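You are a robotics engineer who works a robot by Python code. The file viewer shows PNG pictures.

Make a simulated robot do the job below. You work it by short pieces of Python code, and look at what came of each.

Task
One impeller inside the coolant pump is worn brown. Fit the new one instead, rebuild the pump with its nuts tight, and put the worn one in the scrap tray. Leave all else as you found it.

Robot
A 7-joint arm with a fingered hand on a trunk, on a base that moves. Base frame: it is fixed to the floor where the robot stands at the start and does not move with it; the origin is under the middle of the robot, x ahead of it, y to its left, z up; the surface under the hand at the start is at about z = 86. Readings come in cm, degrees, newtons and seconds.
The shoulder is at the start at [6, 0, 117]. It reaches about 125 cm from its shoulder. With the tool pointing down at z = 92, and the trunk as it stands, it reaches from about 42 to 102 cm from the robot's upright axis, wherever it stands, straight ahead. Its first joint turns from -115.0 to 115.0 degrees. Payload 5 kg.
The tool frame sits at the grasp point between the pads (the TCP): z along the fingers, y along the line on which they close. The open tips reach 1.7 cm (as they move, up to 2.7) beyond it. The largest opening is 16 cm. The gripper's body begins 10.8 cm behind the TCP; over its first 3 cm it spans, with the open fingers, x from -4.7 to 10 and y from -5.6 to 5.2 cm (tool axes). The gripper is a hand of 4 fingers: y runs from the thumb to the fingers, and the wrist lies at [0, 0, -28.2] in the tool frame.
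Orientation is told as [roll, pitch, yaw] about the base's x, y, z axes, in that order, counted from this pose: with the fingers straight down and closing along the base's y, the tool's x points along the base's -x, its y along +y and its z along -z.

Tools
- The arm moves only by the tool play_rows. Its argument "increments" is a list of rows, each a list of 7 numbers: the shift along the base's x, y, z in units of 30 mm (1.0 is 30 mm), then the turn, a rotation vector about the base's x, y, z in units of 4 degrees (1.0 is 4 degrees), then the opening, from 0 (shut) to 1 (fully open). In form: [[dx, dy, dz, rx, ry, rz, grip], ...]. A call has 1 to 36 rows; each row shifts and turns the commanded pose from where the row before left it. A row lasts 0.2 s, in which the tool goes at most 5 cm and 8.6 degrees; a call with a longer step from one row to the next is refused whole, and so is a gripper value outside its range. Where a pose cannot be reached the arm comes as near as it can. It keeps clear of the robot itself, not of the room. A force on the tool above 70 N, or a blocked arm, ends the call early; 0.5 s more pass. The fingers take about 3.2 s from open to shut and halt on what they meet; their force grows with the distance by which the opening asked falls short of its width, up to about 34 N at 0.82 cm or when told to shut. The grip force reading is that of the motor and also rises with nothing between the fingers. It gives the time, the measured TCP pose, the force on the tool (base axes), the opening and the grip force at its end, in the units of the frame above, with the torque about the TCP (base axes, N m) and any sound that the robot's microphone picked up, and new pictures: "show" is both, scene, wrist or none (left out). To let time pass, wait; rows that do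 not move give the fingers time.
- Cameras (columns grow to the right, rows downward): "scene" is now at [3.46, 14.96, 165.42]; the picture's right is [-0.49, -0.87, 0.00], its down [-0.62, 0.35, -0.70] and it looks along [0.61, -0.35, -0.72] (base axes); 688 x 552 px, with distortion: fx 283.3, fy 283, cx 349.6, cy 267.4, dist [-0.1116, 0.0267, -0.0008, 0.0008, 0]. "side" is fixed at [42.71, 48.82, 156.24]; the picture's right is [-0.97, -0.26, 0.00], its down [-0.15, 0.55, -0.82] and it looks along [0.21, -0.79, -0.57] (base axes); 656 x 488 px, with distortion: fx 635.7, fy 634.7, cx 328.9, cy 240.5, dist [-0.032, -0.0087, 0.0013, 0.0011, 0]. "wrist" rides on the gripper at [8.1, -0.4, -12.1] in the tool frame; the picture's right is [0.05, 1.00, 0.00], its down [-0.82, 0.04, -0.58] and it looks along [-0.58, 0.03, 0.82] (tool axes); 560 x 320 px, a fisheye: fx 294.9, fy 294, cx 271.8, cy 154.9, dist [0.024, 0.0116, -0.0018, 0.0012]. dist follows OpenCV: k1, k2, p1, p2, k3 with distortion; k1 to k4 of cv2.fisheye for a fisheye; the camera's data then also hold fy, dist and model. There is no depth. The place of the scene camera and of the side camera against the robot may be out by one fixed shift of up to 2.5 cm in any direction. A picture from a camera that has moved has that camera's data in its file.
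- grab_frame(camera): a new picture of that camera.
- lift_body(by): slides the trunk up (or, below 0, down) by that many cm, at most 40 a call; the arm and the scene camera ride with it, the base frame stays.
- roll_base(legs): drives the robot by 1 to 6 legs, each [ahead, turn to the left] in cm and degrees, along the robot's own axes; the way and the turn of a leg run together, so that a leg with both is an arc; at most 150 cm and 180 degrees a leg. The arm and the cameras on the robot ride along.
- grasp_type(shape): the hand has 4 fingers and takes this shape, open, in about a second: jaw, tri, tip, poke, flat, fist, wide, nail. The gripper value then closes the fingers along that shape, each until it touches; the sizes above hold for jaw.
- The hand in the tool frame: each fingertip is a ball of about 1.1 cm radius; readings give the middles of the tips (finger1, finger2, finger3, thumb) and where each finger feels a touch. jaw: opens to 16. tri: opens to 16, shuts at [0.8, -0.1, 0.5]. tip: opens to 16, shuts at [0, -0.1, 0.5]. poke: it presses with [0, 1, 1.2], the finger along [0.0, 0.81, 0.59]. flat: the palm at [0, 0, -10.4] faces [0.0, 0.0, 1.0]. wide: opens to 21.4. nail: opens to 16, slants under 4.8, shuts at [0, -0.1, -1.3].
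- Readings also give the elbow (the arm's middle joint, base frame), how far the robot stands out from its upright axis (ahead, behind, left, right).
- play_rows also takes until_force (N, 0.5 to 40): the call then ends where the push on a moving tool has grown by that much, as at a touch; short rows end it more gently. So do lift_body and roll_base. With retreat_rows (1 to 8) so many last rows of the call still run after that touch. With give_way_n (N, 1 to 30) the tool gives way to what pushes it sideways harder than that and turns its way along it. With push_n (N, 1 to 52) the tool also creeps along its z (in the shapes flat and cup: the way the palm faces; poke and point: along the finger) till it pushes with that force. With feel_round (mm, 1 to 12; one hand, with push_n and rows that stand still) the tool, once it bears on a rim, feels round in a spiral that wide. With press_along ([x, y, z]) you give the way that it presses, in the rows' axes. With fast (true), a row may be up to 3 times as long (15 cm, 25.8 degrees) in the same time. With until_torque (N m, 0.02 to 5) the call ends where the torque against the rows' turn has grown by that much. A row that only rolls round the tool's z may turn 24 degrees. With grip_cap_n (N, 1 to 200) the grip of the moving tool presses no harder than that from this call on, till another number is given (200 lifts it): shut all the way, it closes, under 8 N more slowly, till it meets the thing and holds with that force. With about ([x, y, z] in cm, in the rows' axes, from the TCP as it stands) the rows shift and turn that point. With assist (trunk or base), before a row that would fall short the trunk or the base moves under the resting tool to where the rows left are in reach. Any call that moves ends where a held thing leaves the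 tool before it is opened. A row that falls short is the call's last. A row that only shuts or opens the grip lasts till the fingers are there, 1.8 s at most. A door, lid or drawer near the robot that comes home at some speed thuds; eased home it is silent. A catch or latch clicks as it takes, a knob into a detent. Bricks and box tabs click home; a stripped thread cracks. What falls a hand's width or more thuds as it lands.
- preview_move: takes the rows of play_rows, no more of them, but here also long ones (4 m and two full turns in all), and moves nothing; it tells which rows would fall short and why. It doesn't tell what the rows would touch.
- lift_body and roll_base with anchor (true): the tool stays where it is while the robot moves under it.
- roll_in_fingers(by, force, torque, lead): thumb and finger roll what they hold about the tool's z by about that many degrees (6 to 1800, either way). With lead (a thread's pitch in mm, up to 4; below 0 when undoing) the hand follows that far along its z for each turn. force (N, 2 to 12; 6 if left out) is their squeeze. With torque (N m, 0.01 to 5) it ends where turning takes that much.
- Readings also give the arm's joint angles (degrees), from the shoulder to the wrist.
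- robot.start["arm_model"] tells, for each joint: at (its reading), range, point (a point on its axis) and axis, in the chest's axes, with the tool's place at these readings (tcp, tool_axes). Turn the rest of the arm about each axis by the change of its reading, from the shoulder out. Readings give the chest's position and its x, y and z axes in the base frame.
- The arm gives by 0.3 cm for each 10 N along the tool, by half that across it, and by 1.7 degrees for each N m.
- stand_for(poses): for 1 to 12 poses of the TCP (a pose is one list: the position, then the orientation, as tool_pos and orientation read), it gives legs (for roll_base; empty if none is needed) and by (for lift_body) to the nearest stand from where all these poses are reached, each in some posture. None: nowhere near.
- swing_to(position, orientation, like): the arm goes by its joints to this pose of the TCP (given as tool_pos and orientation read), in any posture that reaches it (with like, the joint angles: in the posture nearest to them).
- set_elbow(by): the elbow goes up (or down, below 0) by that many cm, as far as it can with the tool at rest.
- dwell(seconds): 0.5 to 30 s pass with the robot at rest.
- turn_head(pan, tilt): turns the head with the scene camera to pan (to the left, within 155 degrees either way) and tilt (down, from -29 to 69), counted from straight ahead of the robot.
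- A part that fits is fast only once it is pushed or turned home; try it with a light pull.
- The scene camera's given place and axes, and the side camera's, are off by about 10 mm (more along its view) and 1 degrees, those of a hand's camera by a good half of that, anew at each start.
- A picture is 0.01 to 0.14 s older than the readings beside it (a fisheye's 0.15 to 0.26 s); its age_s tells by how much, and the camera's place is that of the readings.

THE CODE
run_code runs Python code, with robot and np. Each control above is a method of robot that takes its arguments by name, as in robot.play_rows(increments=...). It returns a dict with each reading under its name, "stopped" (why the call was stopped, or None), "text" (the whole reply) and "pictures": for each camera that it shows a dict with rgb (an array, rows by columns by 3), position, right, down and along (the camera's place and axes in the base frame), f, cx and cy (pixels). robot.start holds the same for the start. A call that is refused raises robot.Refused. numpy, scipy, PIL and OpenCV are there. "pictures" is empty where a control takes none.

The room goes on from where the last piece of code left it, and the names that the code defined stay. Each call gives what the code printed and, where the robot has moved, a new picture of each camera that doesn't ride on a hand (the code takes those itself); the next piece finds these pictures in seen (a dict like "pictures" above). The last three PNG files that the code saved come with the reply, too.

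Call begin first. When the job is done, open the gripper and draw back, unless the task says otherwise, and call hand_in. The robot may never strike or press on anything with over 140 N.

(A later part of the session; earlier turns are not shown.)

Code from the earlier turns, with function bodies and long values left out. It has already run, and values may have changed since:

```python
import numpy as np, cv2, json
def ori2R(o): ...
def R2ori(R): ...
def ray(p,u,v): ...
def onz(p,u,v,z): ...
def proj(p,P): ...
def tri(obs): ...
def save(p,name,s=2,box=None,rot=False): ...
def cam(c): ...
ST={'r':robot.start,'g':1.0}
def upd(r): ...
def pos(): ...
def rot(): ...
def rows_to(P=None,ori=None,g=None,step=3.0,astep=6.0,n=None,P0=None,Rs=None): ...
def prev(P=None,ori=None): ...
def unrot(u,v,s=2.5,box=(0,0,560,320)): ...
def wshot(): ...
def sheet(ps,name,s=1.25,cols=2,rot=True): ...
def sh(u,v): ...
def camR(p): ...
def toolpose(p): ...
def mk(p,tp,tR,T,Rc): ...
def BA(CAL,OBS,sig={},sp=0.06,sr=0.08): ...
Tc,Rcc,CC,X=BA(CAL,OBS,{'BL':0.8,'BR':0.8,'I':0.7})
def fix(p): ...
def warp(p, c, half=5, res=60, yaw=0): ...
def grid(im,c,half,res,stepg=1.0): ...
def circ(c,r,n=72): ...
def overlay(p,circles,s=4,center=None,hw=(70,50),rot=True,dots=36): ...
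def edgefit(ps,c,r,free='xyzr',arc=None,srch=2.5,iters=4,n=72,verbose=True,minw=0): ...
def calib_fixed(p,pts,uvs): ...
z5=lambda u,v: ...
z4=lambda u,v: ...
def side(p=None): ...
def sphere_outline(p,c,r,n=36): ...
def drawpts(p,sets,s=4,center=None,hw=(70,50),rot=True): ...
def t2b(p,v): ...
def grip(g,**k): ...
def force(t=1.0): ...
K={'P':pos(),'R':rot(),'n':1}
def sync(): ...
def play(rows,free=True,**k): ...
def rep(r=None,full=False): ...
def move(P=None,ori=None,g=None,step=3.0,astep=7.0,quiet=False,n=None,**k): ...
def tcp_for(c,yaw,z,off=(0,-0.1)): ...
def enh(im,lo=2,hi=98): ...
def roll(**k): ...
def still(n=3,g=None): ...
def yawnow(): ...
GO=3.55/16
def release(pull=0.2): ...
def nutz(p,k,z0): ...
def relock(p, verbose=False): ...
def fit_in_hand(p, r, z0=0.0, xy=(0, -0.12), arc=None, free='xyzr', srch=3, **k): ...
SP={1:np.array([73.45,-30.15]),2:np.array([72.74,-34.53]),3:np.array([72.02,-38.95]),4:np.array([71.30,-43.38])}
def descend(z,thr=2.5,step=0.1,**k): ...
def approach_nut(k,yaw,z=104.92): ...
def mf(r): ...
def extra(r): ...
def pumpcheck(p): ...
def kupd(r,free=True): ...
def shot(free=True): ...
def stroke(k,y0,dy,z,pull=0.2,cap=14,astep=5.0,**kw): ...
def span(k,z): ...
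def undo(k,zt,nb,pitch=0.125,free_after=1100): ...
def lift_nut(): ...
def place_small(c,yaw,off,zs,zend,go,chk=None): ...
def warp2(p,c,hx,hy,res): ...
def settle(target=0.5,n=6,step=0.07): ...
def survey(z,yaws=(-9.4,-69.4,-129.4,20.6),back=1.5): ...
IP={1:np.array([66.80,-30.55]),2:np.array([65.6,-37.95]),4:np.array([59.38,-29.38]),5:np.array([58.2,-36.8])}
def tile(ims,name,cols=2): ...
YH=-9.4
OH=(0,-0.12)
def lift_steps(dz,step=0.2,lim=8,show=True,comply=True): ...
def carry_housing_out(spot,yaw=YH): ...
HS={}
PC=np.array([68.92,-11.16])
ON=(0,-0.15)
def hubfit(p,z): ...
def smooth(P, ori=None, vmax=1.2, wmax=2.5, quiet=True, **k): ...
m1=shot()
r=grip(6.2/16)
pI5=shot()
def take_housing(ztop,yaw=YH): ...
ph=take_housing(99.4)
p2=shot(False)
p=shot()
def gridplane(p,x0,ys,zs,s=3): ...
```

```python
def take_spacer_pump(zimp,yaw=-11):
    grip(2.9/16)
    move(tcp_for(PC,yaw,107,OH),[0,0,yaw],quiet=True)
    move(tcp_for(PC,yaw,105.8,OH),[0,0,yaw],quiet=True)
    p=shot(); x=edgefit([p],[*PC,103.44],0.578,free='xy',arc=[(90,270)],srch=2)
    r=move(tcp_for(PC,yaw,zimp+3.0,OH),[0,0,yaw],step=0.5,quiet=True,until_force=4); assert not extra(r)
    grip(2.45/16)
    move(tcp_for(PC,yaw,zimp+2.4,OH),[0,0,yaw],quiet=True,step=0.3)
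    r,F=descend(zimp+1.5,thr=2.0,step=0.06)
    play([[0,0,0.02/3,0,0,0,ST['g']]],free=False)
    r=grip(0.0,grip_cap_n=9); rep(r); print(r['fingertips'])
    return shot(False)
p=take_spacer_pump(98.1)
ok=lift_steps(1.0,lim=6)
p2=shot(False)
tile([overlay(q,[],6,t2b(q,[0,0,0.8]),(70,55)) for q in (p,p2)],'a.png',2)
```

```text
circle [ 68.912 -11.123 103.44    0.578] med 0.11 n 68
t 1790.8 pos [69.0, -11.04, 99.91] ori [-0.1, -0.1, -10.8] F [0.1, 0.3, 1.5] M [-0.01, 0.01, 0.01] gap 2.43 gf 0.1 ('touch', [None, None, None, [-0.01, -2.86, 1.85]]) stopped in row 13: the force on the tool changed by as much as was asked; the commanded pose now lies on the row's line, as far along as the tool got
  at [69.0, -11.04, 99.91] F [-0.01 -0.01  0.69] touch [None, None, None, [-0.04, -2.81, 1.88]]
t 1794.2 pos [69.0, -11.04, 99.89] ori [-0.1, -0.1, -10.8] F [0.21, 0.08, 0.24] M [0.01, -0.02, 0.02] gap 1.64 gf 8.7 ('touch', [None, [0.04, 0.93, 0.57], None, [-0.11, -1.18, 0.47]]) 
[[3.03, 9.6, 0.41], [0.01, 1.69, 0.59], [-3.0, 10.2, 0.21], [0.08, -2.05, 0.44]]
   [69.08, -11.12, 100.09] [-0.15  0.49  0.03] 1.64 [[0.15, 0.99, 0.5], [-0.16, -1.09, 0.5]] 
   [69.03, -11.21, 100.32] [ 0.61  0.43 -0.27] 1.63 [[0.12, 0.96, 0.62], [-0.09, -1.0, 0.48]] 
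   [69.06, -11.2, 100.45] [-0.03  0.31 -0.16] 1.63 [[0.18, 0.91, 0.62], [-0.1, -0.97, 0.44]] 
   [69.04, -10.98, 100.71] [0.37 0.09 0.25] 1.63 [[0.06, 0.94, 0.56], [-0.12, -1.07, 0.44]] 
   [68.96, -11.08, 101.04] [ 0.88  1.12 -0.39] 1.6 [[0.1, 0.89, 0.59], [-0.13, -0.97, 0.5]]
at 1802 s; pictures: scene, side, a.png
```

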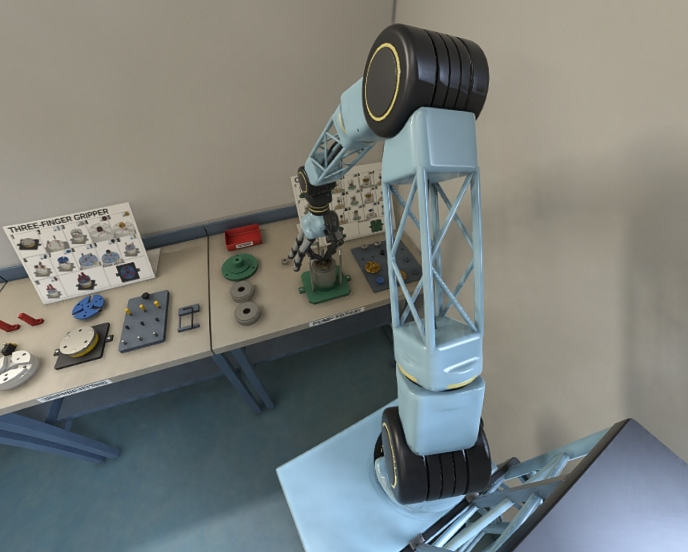

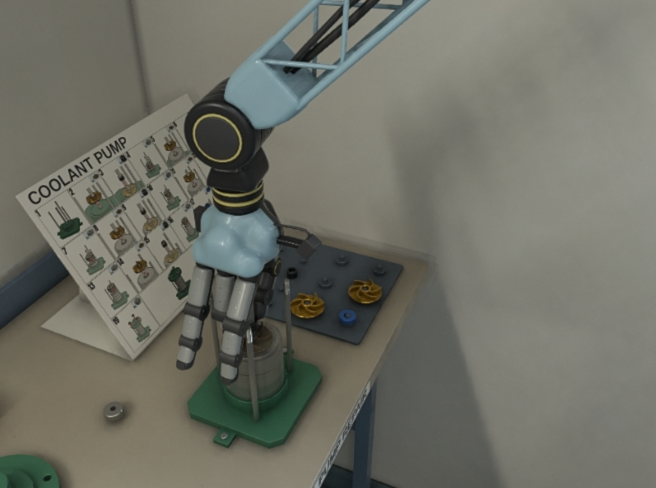

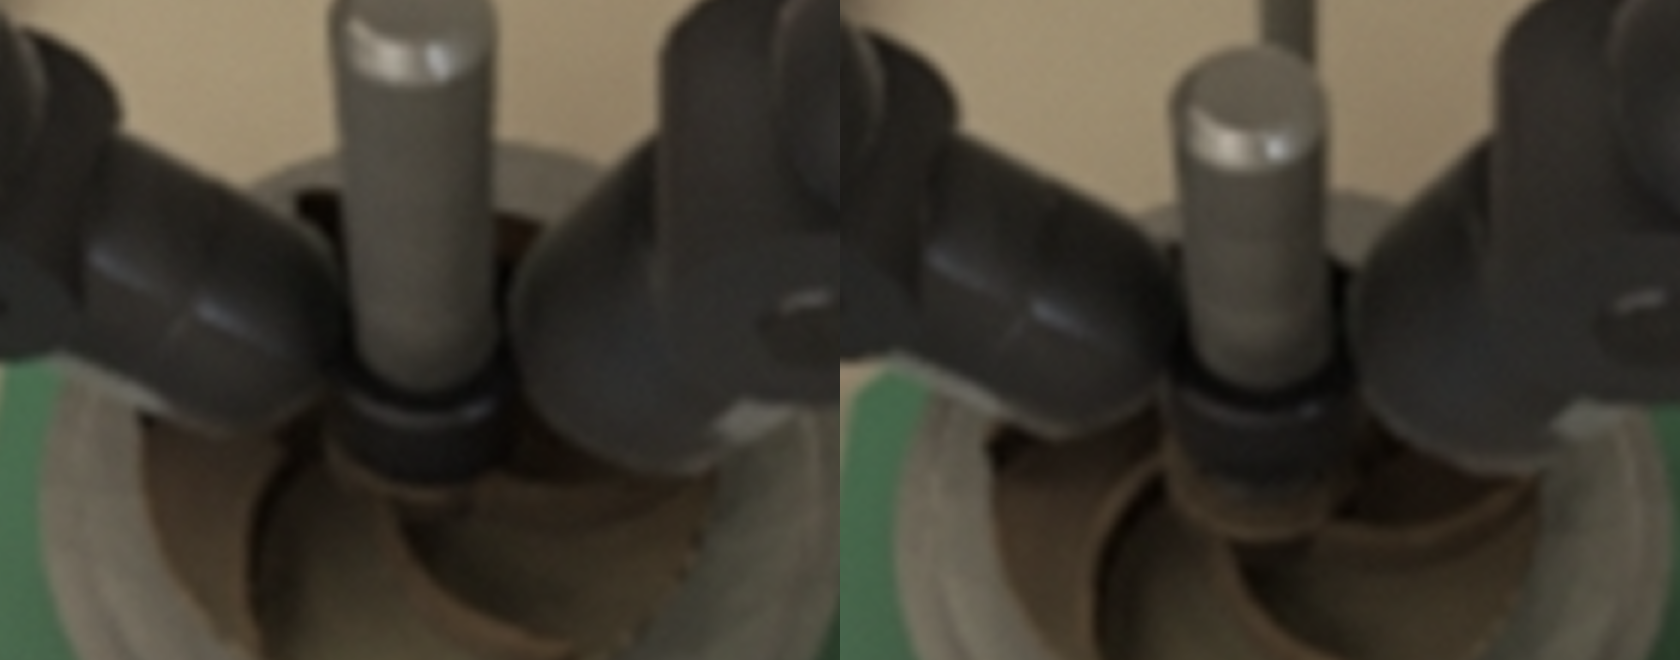

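```python
ok=lift_steps(4.8,step=0.4,lim=4,show=False); rep()
assert ok
sync()
r=smooth([K['P'][0],K['P'][1],108.5],vmax=0.7); psp=shot()
print(fit_in_hand(psp,0.95,0.55,free='xy',arc=[(140,220)],srch=2.5),ST['r']['touch'])
smooth([74,-30,108.5],[0,0,-37],vmax=1.5,wmax=4)
smooth([*(SP[1]+[2.5,-2]),94],[0,0,-37],vmax=1.5); m1=shot()
edgefit([m1],[*SP[1],87.05],0.48,free='xy',srch=2)
print(fit_in_hand(m1,0.95,0.55,free='xy',arc=[(140,220)],srch=2.5),ST['r']['touch'])
tile([overlay(psp,[],6,t2b(psp,[0,0,1.5]),(70,55)),overlay(m1,[([*SP[1],87.05],0.48)],4,t2b(m1,[1.5,0,2]),(105,82))],'a.png',2)
```

```text
t 1816.7 pos [69.02, -11.08, 105.83] ori [-0.1, -0.1, -10.8] F [-0.12, 0.06, -0.43] M [0.03, 0.01, 0.01] gap 1.6 gf 9.4 ('touch', [None, [0.07, 0.89, 0.66], None, [-0.07, -1.05, 0.5]]) 
[ 0.15046628 -0.1004071   0.55        0.95      ] [None, [0.14, 0.95, 0.66], None, [-0.12, -0.97, 0.5]]
circle [ 73.551 -30.117  87.05    0.48 ] med 0.62 n 72
[ 0.14206542 -0.09465096  0.55        0.95      ] [None, [0.17, 0.93, 0.52], None, [-0.12, -1.03, 0.5]]
at 1828 s; pictures: scene, side, a.png
```

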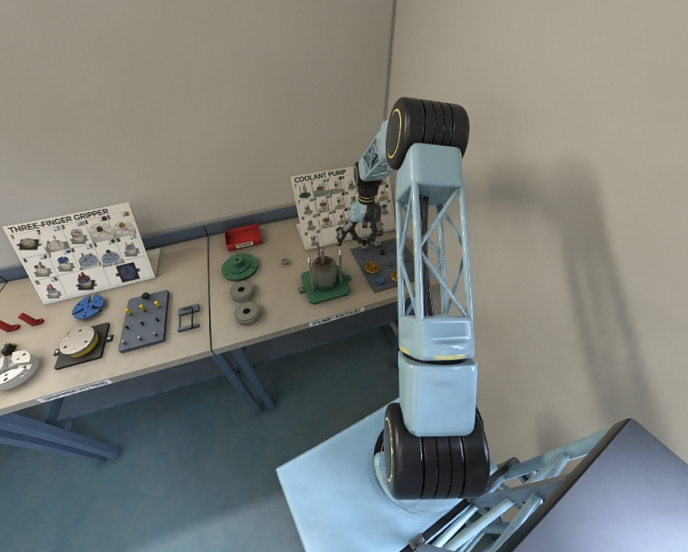

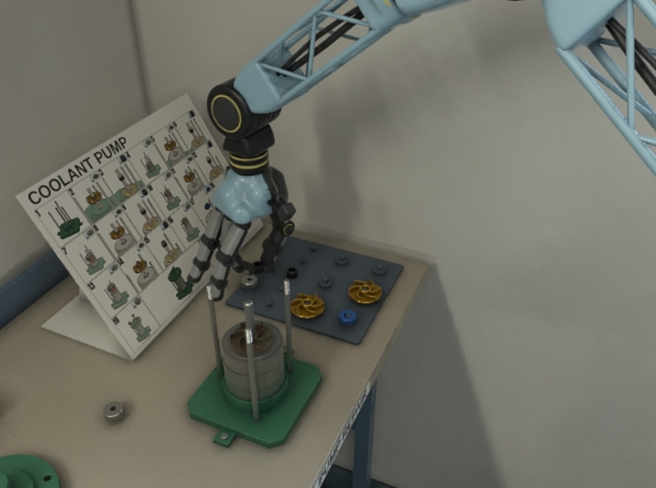

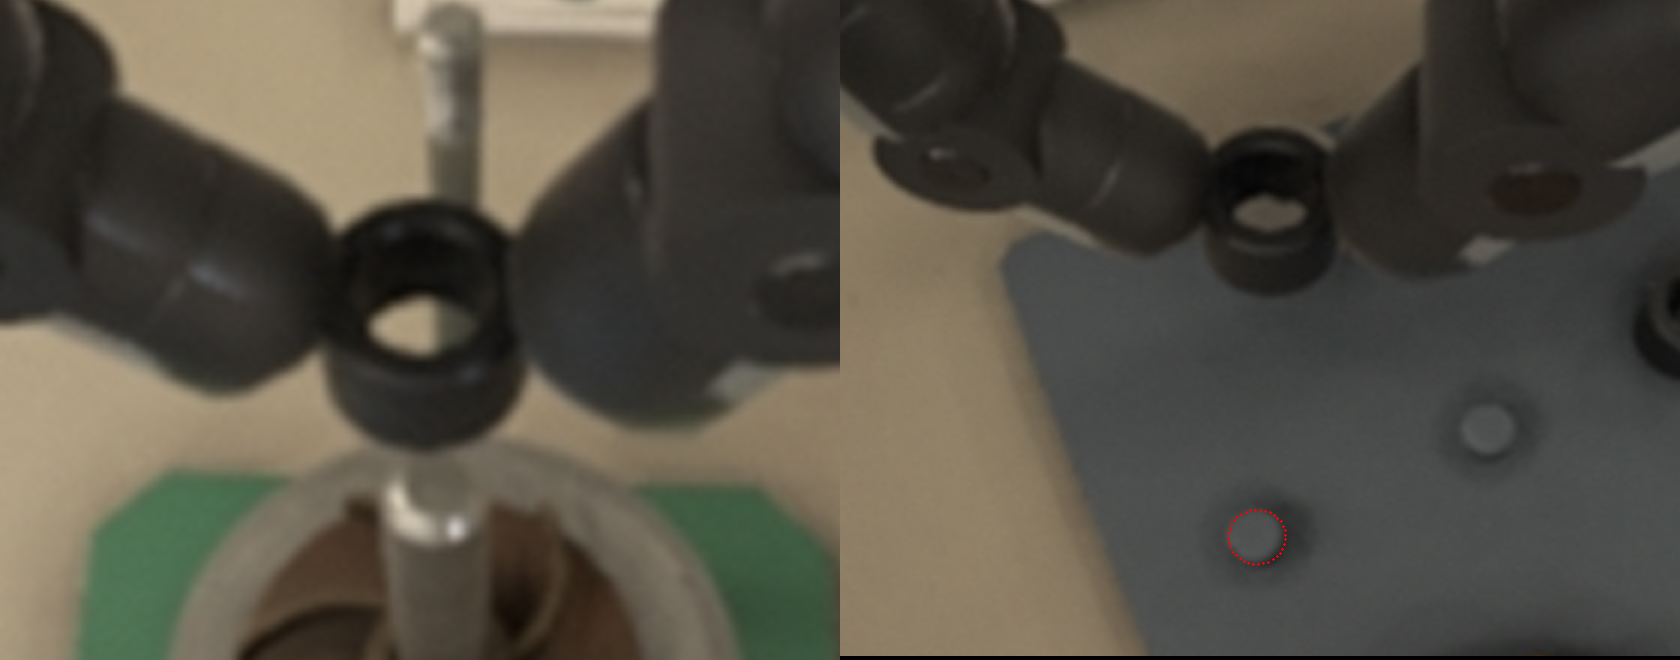

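```python
SP[1]=np.array([73.49,-30.13])
r,F=place_small(SP[1],-37,(0.14,-0.1),89.4,88.1,GO)
p=shot(False)
assert ST['r']['tool_pos'][2]<88.65
r=grip(2.6/16); rep(r); sync()
move(K['P']+[0,0,3],None,step=0.6,quiet=True)
p2=shot()
move([74,-30,110],None,quiet=True)
move([88,6,110],[0,-10,-9.4],quiet=True); t1=shot()
move([95,8,104],[0,-10,-9.4],quiet=True); t2=shot()
tile([enh(overlay(q,[([*SP[1],87.75],0.95)],5,[*SP[1],87.7],(70,55))) for q in (p,p2)],'a.png',2)
c=[110,9,89.3]
tile([grid(warp(q,c,12,25),c,12,25,2) for q in (t1,t2,CC[4],CC[6])],'b.png',2)
print(robot.preview_move(increments=rows_to([109,9,89],[0,0,-9.4],n=10))['text'])
```

```text
t 1833.1 pos [73.7, -30.19, 88.42] ori [-0.2, 0.0, -36.8] F [-0.3, -0.4, 0.9] M [-0.02, -0.01, 0.02] gap 1.6 gf 8.8 ('touch', [None, [0.07, 0.91, 0.62], None, [-0.17, -1.19, 0.75]]) stopped in row 13: the force on the tool changed by as much as was asked; the commanded pose now lies on the row's line, as far along as the tool got
  at [73.7, -30.19, 88.42] F [-0.21  0.42  1.25] touch [None, [0.14, 0.93, 0.61], None, [-0.16, -1.24, 0.67]]
t 1836.8 pos [73.7, -30.2, 88.41] ori [-0.2, 0.0, -36.8] F [-0.13, 0.1, 0.62] M [-0.02, 0.01, 0.0] gap 2.77 gf 0.1 ('touch', [None, None, None, [-0.19, -2.91, 1.93]]) 
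would fall short: row 7, 8, 9, 10 (row 7: the arm is stretched; short by 1.5 cm and 1.0 degrees; no clear posture reaches the last pose from here; it does with the base 20.0 cm ahead and 0.0 to the left; with assist the robot looks for a place from which the rows are in reach)
fingertips at the last pose, as now bent (base frame): [[107.9, 21.5, 90.2], [109.3, 11.4, 88.4], [113.8, 20.7, 90.3], [108.5, 6.6, 88.6]]
at 1847 s; pictures: scene, side, a.png, b.png
```

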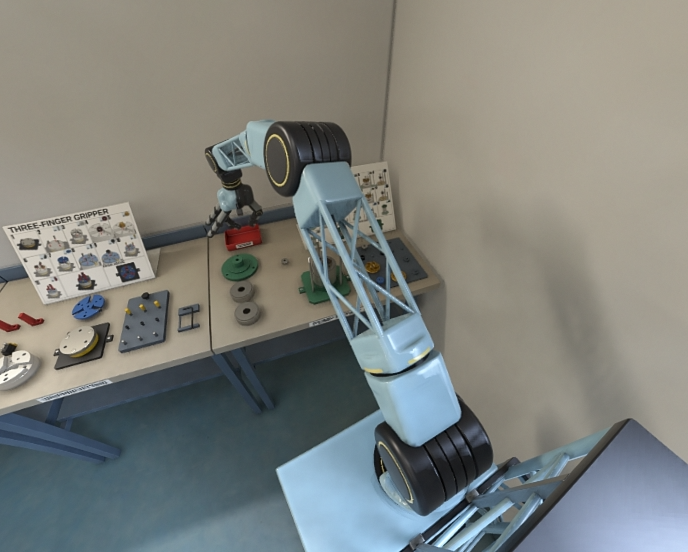

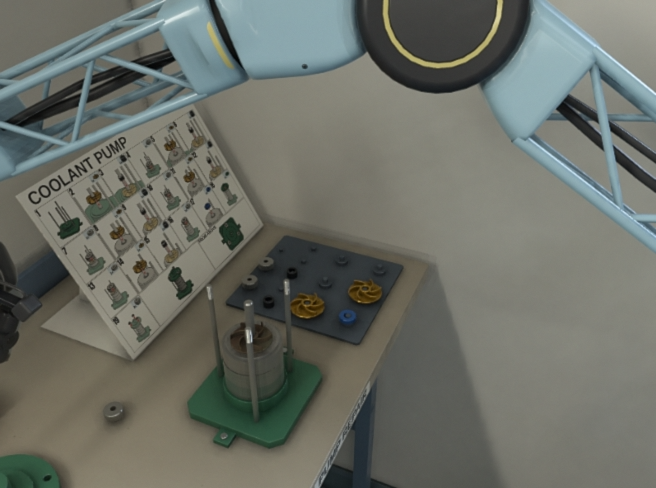

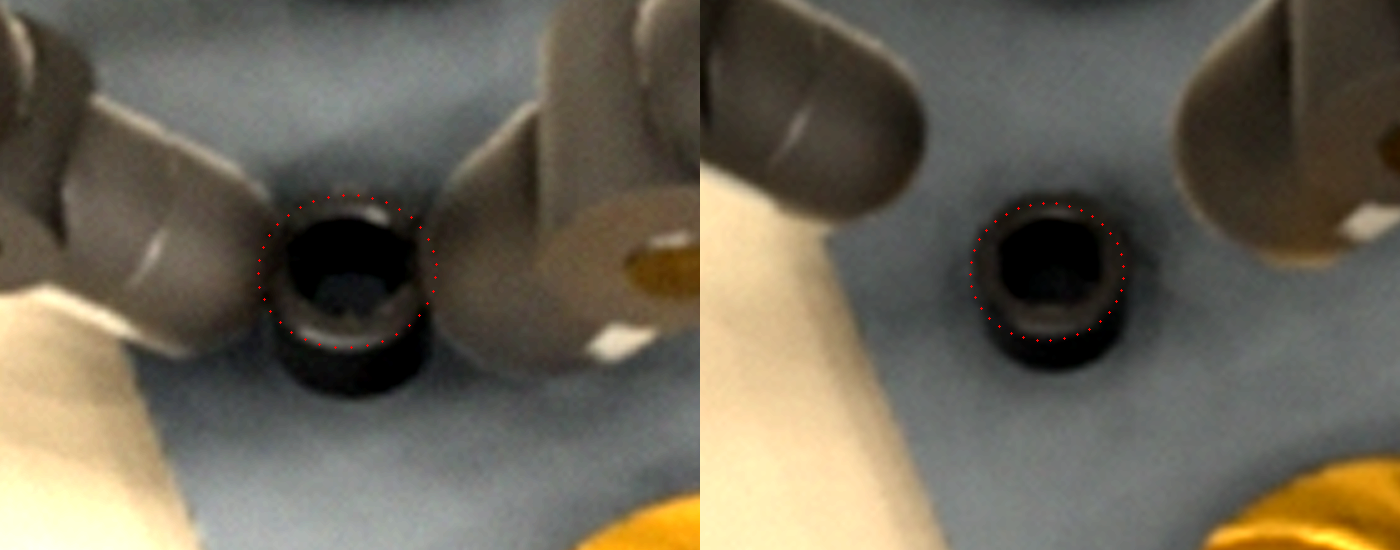

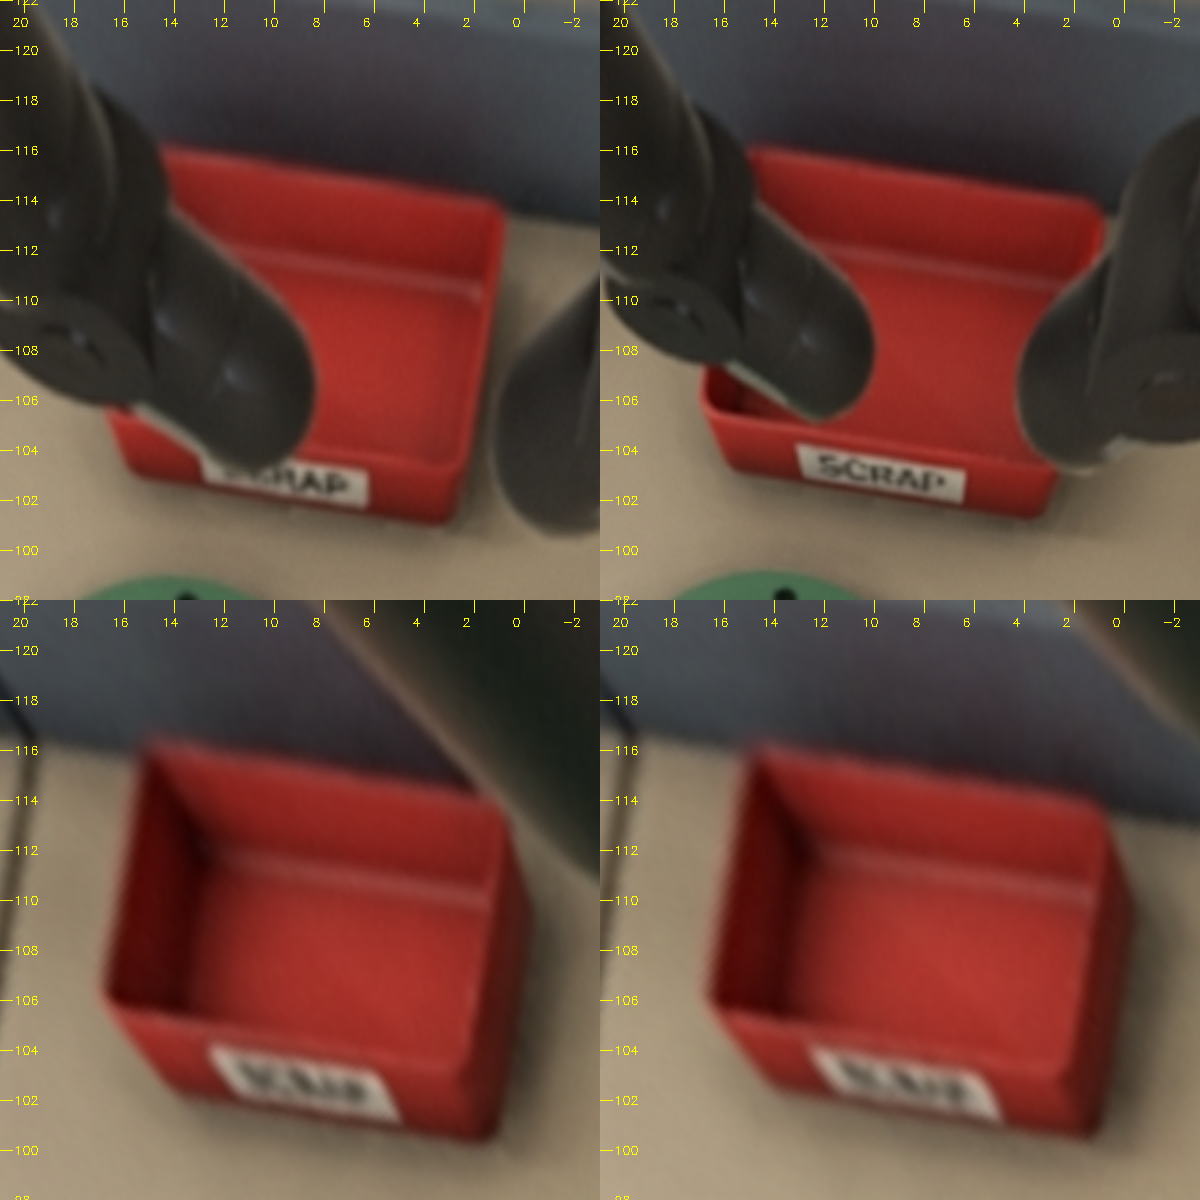

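```python
for pt in (-15,-20,-25):
    print(pt,robot.preview_move(increments=rows_to([109,8.7,89.3],[0,pt,-9.4],n=10))['text'][:150])
move([85,0,110],[0,0,-13],quiet=True)
move([*PC,109],[0,0,-13],quiet=True)
YI=-13
upd(robot.grasp_type(shape='nail')); r=grip(6.15/16); print(r['finger_gap'],r['fingertips'])
move(tcp_for(PC,YI,106,ON),[0,0,YI],quiet=True)
pi0=shot(); edgefit([pi0],[*PC,103.44],0.578,free='xy',arc=[(90,270)],srch=2); edgefit([pi0],[*PC,97.1],2.93,free='xy',arc=[(-70,70)],srch=3)
r=move(tcp_for(PC,YI,100.2,ON),[0,0,YI],step=0.5,quiet=True,until_force=4); assert not extra(r)
r=move(tcp_for(PC,YI,98.9,ON),[0,0,YI],step=0.25,quiet=True,until_force=3); assert not extra(r)
r,F=descend(98.1,thr=2.2,step=0.08); print(ST['r']['fingertips'])
p=shot(False)
r=play(still(3,5.75/16),free=False,grip_cap_n=8); r=play(still(3),free=False); rep(r)
r,F=descend(97.4,thr=2.0,step=0.06); print(ST['r']['fingertips'])
p2=shot(False)
tile([overlay(q,[],3.3,t2b(q,[0,1,0.2]),(200,90)) for q in (p,p2)],'a.png',1)
```

```text
-15 every row is in reach
fingertips at the last pose, as now bent (base frame): [[107.7, 21.3, 89.7], [109.4, 11.1, 88.7], [113.4, 20.4, 91.3], [108.6, 6
-20 every row is in reach
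fingertips at the last pose, as now bent (base frame): [[107.7, 21.3, 89.4], [109.5, 11.1, 88.7], [113.2, 20.5, 91.5], [108.6, 6
-25 every row is in reach
fingertips at the last pose, as now bent (base frame): [[107.7, 21.3, 89.1], [109.5, 11.0, 88.8], [113.0, 20.5, 91.8], [108.6, 6
6.17 [[2.98, 12.41, -1.33], [0.01, 4.06, -0.19], [-3.01, 12.23, -1.26], [-0.09, -4.27, -0.33]]
circle [ 68.903 -11.115 103.44    0.578] med 0.11 n 61
circle [ 68.867 -11.132  97.1     2.93 ] med 0.42 n 60
  at [68.99, -10.95, 98.09] F [-0.14 -0.23 -0.33] touch None
[[3.03, 12.36, -1.5], [0.01, 4.06, -0.19], [-3.01, 12.23, -1.26], [-0.09, -4.27, -0.33]]
t 1868.5 pos [69.01, -11.05, 97.99] ori [0.0, -0.3, -12.9] F [0.44, 0.01, 0.31] M [-0.02, 0.01, 0.04] gap 5.68 gf 0.1  stopped in row 3: the held thing left the tool; the commanded pose is now the measured one
t 1870.4 pos [68.96, -10.98, 97.74] ori [0.0, -0.3, -12.9] F [-0.1, 0.3, 0.9] M [0.02, -0.02, -0.02] gap 5.72 gf 0.0 ('touch', [None, None, None, [-0.18, -3.95, 0.89]]) stopped in row 7: the force on the tool changed by as much as was asked; the commanded pose now lies on the row's line, as far along as the tool got
  at [68.96, -10.98, 97.73] F [-0.29  0.22  0.67] touch None
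[[3.04, 12.57, -1.58], [-0.03, 3.9, -0.46], [-2.97, 12.45, -1.44], [0.02, -4.26, -0.68]]
at 1872 s; pictures: scene, side, a.png
```

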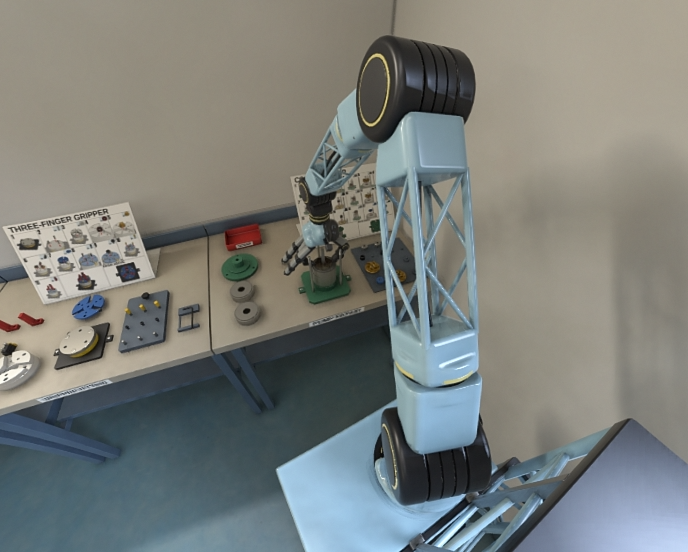

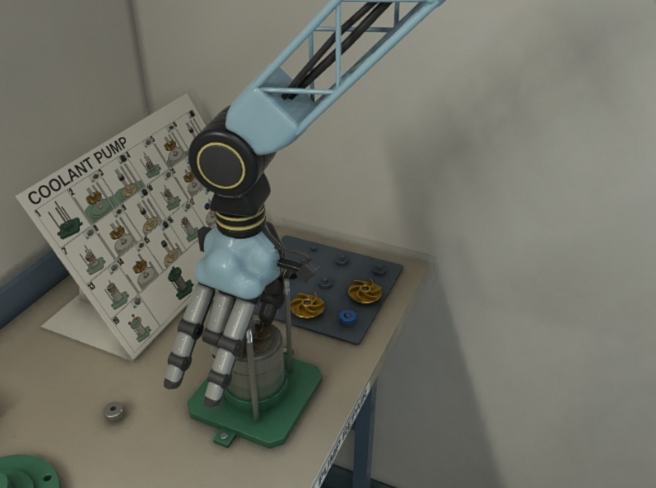

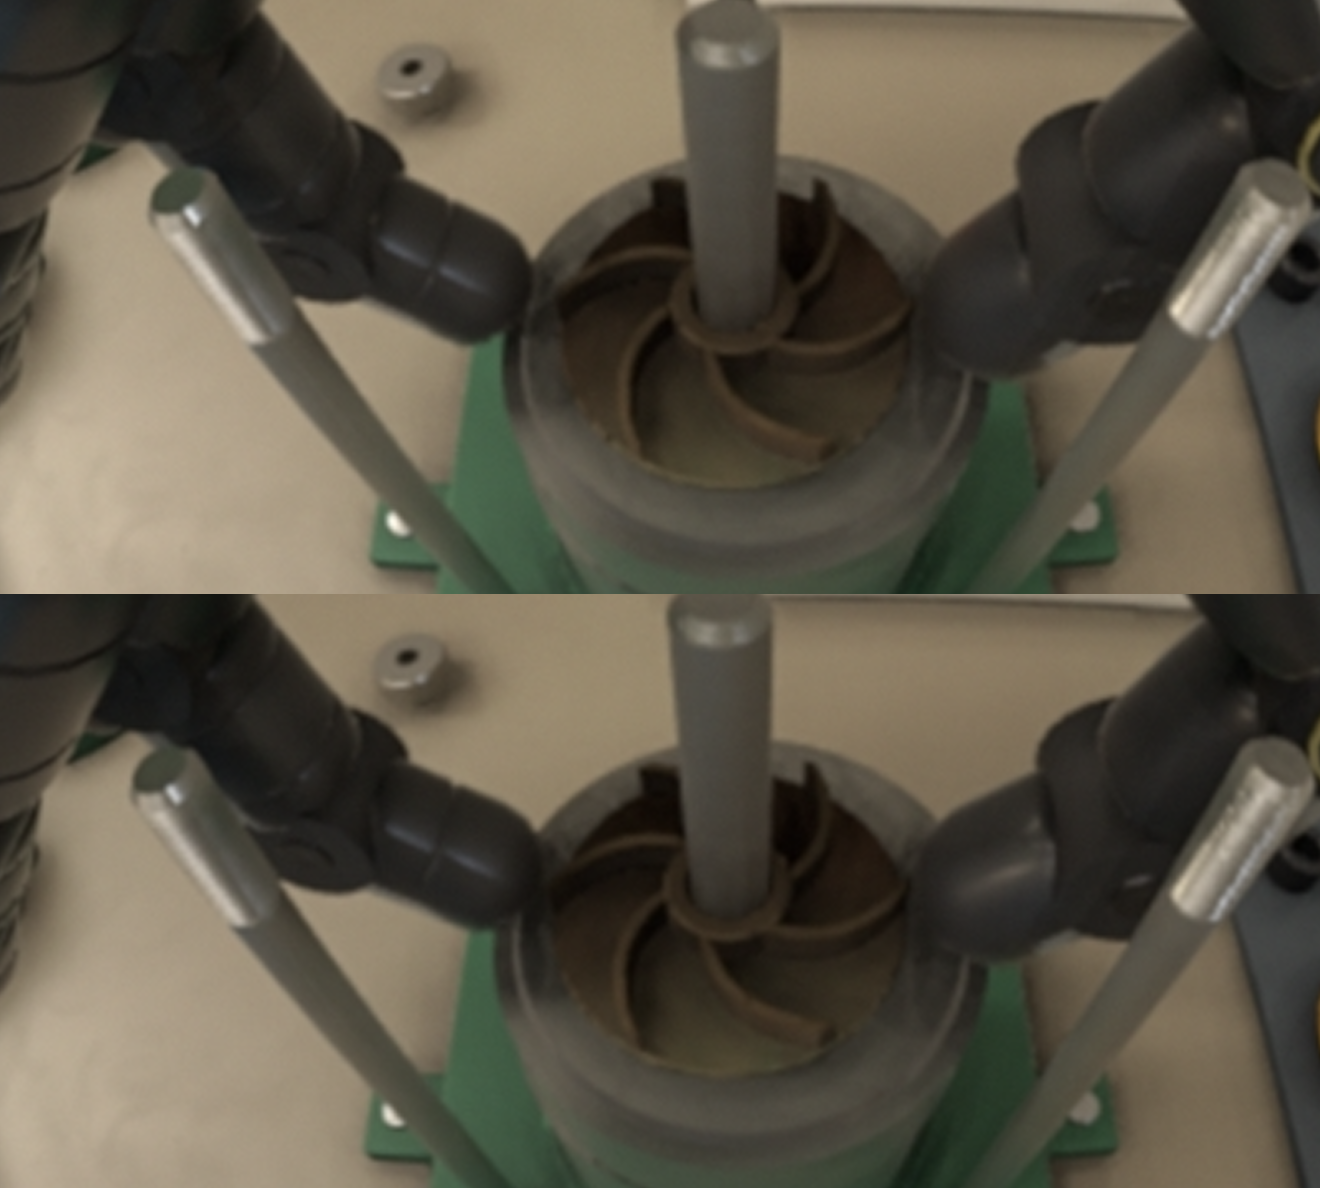

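```python
r=play(still(4,5.45/16),free=False,grip_cap_n=8); rep(r); print(r['fingertips'])
r=play(still(6,5.45/16),push_n=2.5); rep(r); print(r['fingertips'])
r=play(still(8,5.2/16),push_n=2.5); rep(r); print(r['fingertips'])
r=play(still(8,0.0),push_n=2.5,grip_cap_n=8); rep(r); print(r['fingertips'])
p=shot(False)
ok=lift_steps(0.8,lim=8); print(ST['r']['fingertips'],ST['r']['grip_force'])
r=play(still(6,0.0),free=False,grip_cap_n=13); rep(r)
p2=shot(False); print(hubfit(p2,0.7))
tile([overlay(q,[],3.3,t2b(q,[0,1,0.2]),(200,90)) for q in (p,p2)],'a.png',1)
```

```text
t 1873.3 pos [68.96, -10.96, 97.73] ori [0.0, -0.3, -12.9] F [-0.18, 0.22, 0.21] M [-0.05, 0.03, -0.02] gap 5.46 gf 2.8 ('touch', [None, [0.1, 2.68, -0.29], None, [-0.17, -3.06, -0.01]]) 
[[2.97, 10.74, -0.21], [-0.06, 3.57, -0.67], [-3.08, 10.72, -0.11], [0.04, -3.75, -0.9]]
t 1874.8 pos [68.93, -10.97, 97.65] ori [0.0, -0.3, -12.9] F [0.36, -0.15, 1.17] M [-0.04, 0.02, -0.01] gap 5.3 gf 1.0 ('touch', [None, [0.06, 2.68, -0.54], None, [-0.1, -2.9, -0.34]]) 
[[2.99, 11.91, -0.91], [0.04, 3.75, -0.77], [-3.0, 12.07, -1.24], [-0.01, -3.77, -0.94]]
t 1877.0 pos [69.06, -11.08, 97.51] ori [0.0, -0.3, -12.9] F [-0.31, -0.57, 1.6] M [-0.05, -0.03, -0.01] gap 5.2 gf 0.0 ('touch', [None, [0.07, 2.81, -0.64], None, [-0.13, -2.91, -0.42]]) 
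[[2.99, 11.91, -0.91], [0.04, 3.75, -0.77], [-3.0, 12.07, -1.24], [0.02, -3.86, -1.14]]
t 1878.8 pos [68.95, -11.01, 97.47] ori [0.0, -0.3, -12.9] F [-0.1, -0.18, 1.99] M [-0.06, -0.01, 0.01] gap 5.11 gf 4.9 ('touch', [None, [0.12, 2.72, -0.68], None, [-0.09, -2.99, -0.48]]) 
[[2.99, 10.83, -0.31], [-0.02, 3.63, -0.95], [-2.94, 10.79, -0.39], [-0.01, -3.71, -1.19]]
   [68.86, -10.93, 97.66] [0.11 0.87 0.57] 5.07 [[0.1, 2.72, -0.75], [-0.16, -2.88, -0.24]] 
   [68.88, -11.04, 97.72] [-0.01  0.69 -1.38] 5.03 [[0.1, 2.58, -0.76], [-0.46, -3.07, -0.01]] 
   [68.93, -11.05, 98.01] [-0.05 -0.88 -1.14] 4.64 [[0.52, 2.81, 0.12], [-0.59, -2.88, -0.04]] 
   [69.13, -11.11, 98.21] [-0.59 -0.89 -0.55] 4.64 [[0.22, 2.68, -0.08], [-0.47, -2.89, -0.2]] 
[[3.0, 9.51, 0.51], [0.08, 3.3, -1.03], [-2.92, 9.44, 0.53], [-0.01, -3.53, -1.27]] 7.7
t 1885.8 pos [69.13, -11.11, 98.21] ori [0.0, -0.3, -12.9] F [-0.26, -0.44, -0.61] M [-0.03, 0.01, 0.03] gap 4.64 gf 13.2 ('touch', [None, [0.18, 2.69, -0.22], None, [-0.46, -2.9, -0.06]]) 
[-0.01591509 -0.08367522  0.7         2.95      ]
at 1887 s; pictures: scene, side, a.png
```

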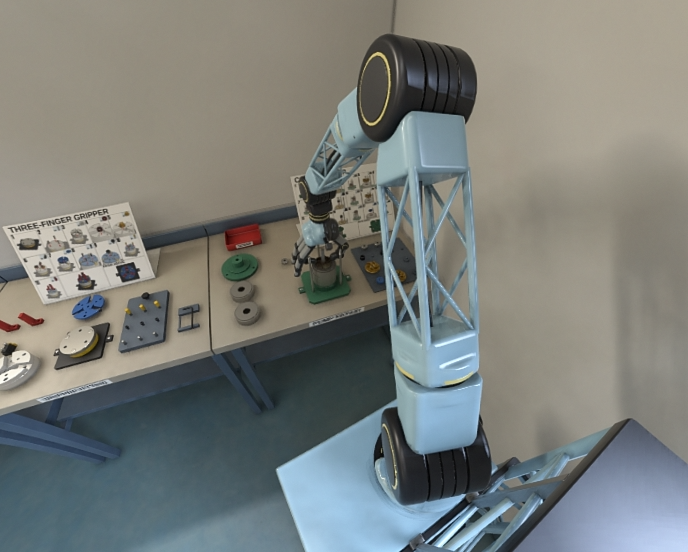

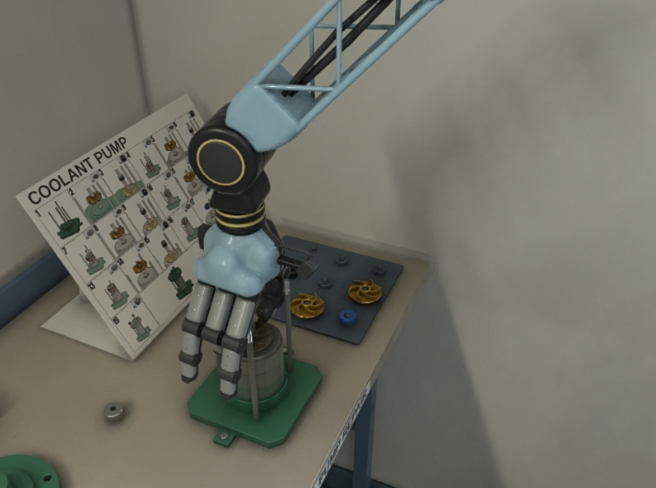

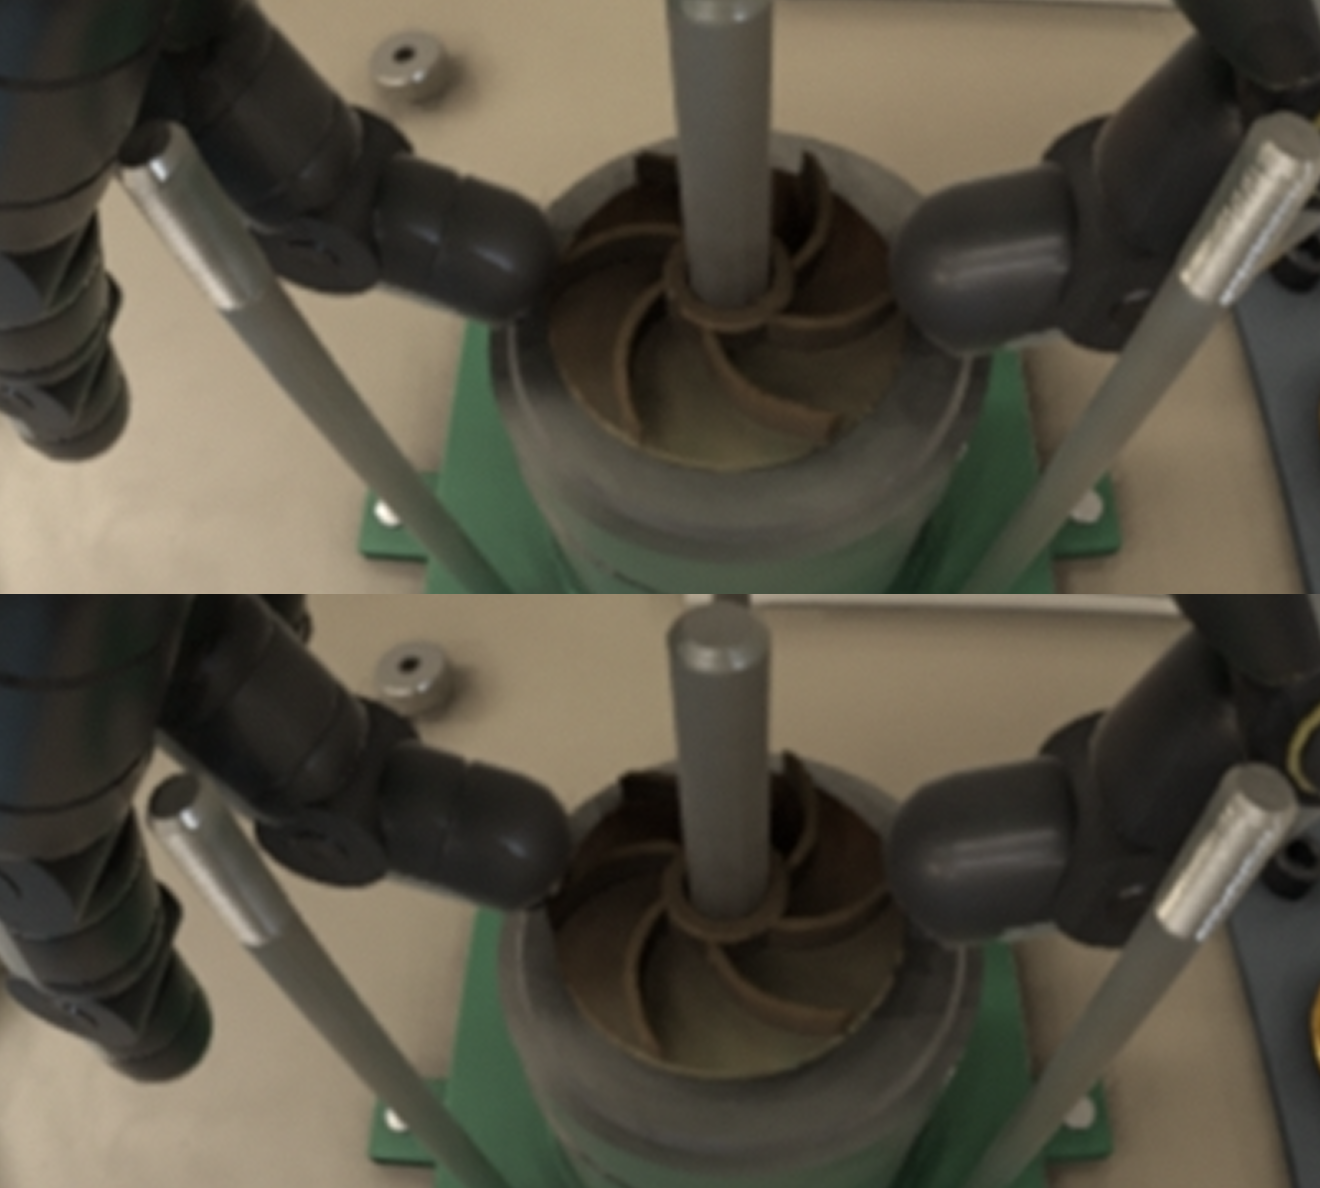

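```python
ok=lift_steps(7.2,step=0.4,lim=4,show=False); rep(); assert ok
sync()
r=smooth([K['P'][0],K['P'][1],108],vmax=0.6); p=shot(); print(hubfit(p,0.7),ST['r']['finger_gap'],ST['r']['touch'])
assert ST['r']['finger_gap']>4.3
r=smooth([80,3,108],[0,0,-9.4]); assert not extra(r)
r=smooth([95,8,100],[0,-8,-9.4]); assert not extra(r)
r=smooth([108.5,8.7,95],[0,-15,-9.4],vmax=1.0,wmax=1.0,quiet=False); m1=shot()
print(ST['r']['joint angles'],ST['r']['elbow'])
tile([overlay(p,[],4,t2b(p,[0,0,1.2]),(140,70)),overlay(m1,[],2)],'a.png',1)
```

```text
t 1908.5 pos [69.04, -11.13, 105.4] ori [0.0, -0.3, -12.9] F [0.17, 0.03, -0.44] M [0.01, 0.0, 0.0] gap 4.69 gf 13.1 ('touch', [None, [-0.01, 2.69, -0.12], None, [-0.06, -2.91, -0.14]]) 
[-0.08327861 -0.10463665  0.7         2.95      ] 4.69 [None, [0.03, 2.72, -0.08], None, [-0.13, -2.87, -0.2]]
t 1925.5 pos [108.45, 8.82, 94.98] ori [-0.3, -15.0, -9.2] F [0.3, -0.3, -0.4] M [0.01, 0.02, -0.02] gap 4.69 gf 13.2 ('touch', [None, [0.01, 2.76, -0.06], None, [-0.01, -2.88, -0.12]]) 
[-3.9, 77.4, 14.2, 20.3, -19.0, 68.8, -70.9] [55.58, 4.13, 123.89]
at 1927 s; pictures: scene, side, a.png
```

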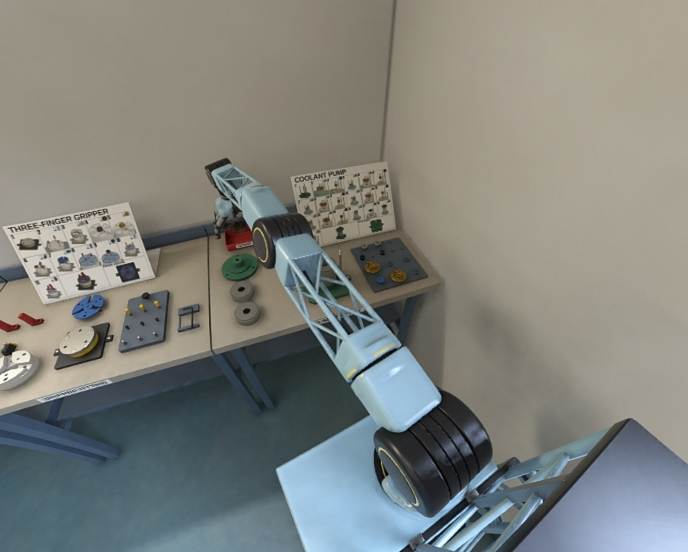

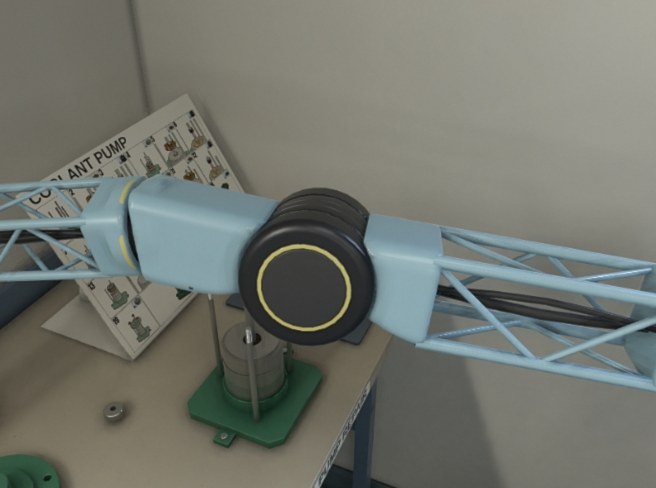

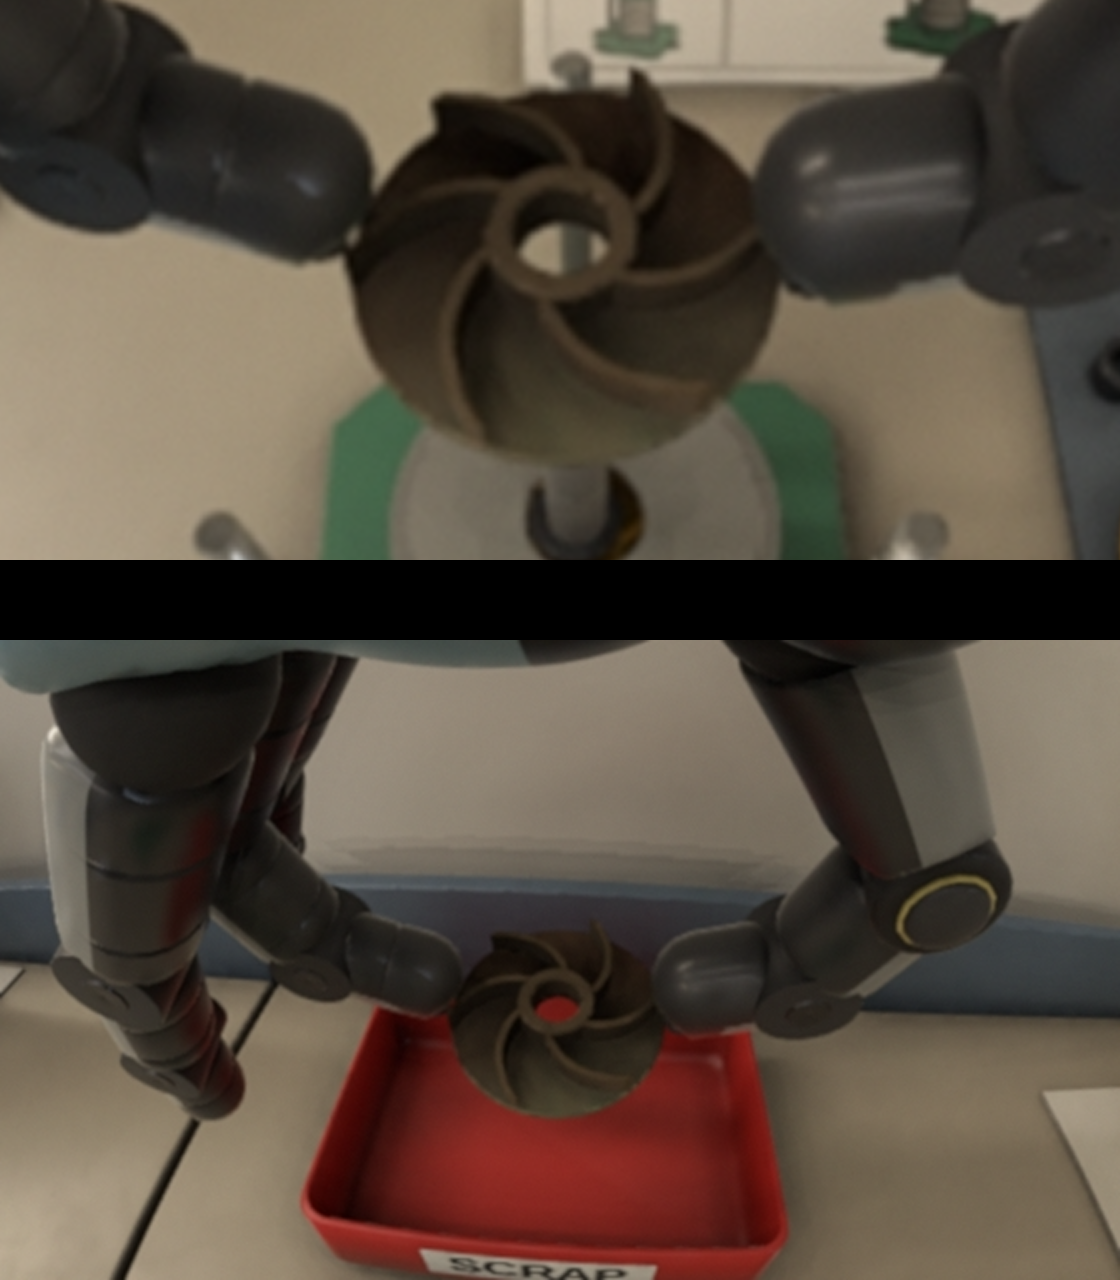

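```python
from PIL import Image
p=shot(False); s=side()
Image.fromarray(p['rgb']).resize((1120,640),Image.LANCZOS).save('w.png')
Image.fromarray(s['rgb']).resize((1312,976),Image.LANCZOS).save('s.png')
rep(full=True)
```

```text
clock: 1927.5
tool_pos: [108.46, 8.81, 94.99]
orientation: [-0.3, -15.0, -9.2]
wrist_force: [0.3, -0.1, 0.0]
mean force: [-0.16, 0.3, -0.9]
moment: [-0.01, -0.01, 0.0]
finger_gap: 4.69
grip_force: 13.4
shape: nail
fingertips: [[3.01, 9.38, 0.42], [0.08, 3.3, -1.03], [-2.92, 9.44, 0.53], [-0.01, -3.53, -1.27]]
touch: [-, [-0.03, 2.76, -0.05], -, [-0.02, -2.84, -0.09]]
joint angles: [-3.9, 77.4, 14.2, 20.3, -19.0, 68.8, -70.9]
elbow: [55.58, 4.13, 123.89]
trunk travel left (down, up): [-52.4, 46.6]
robot x, y, heading: [-0.06, 0.14, -0.2]
stands out: [114.4, 31.0, 35.0, 35.0]
chest position: [-0.11, 0.05, 116.97]
chest axes: [[1.0, -0.0037, -0.0002], [0.0037, 1.0, -0.0001], [0.0002, 0.0001, 1.0]]
head pan, tilt: [-29.6, 45.7]
stops so far: 1, the hardest at 70 N
at 1928 s; pictures: scene, side, w.png, s.png
```

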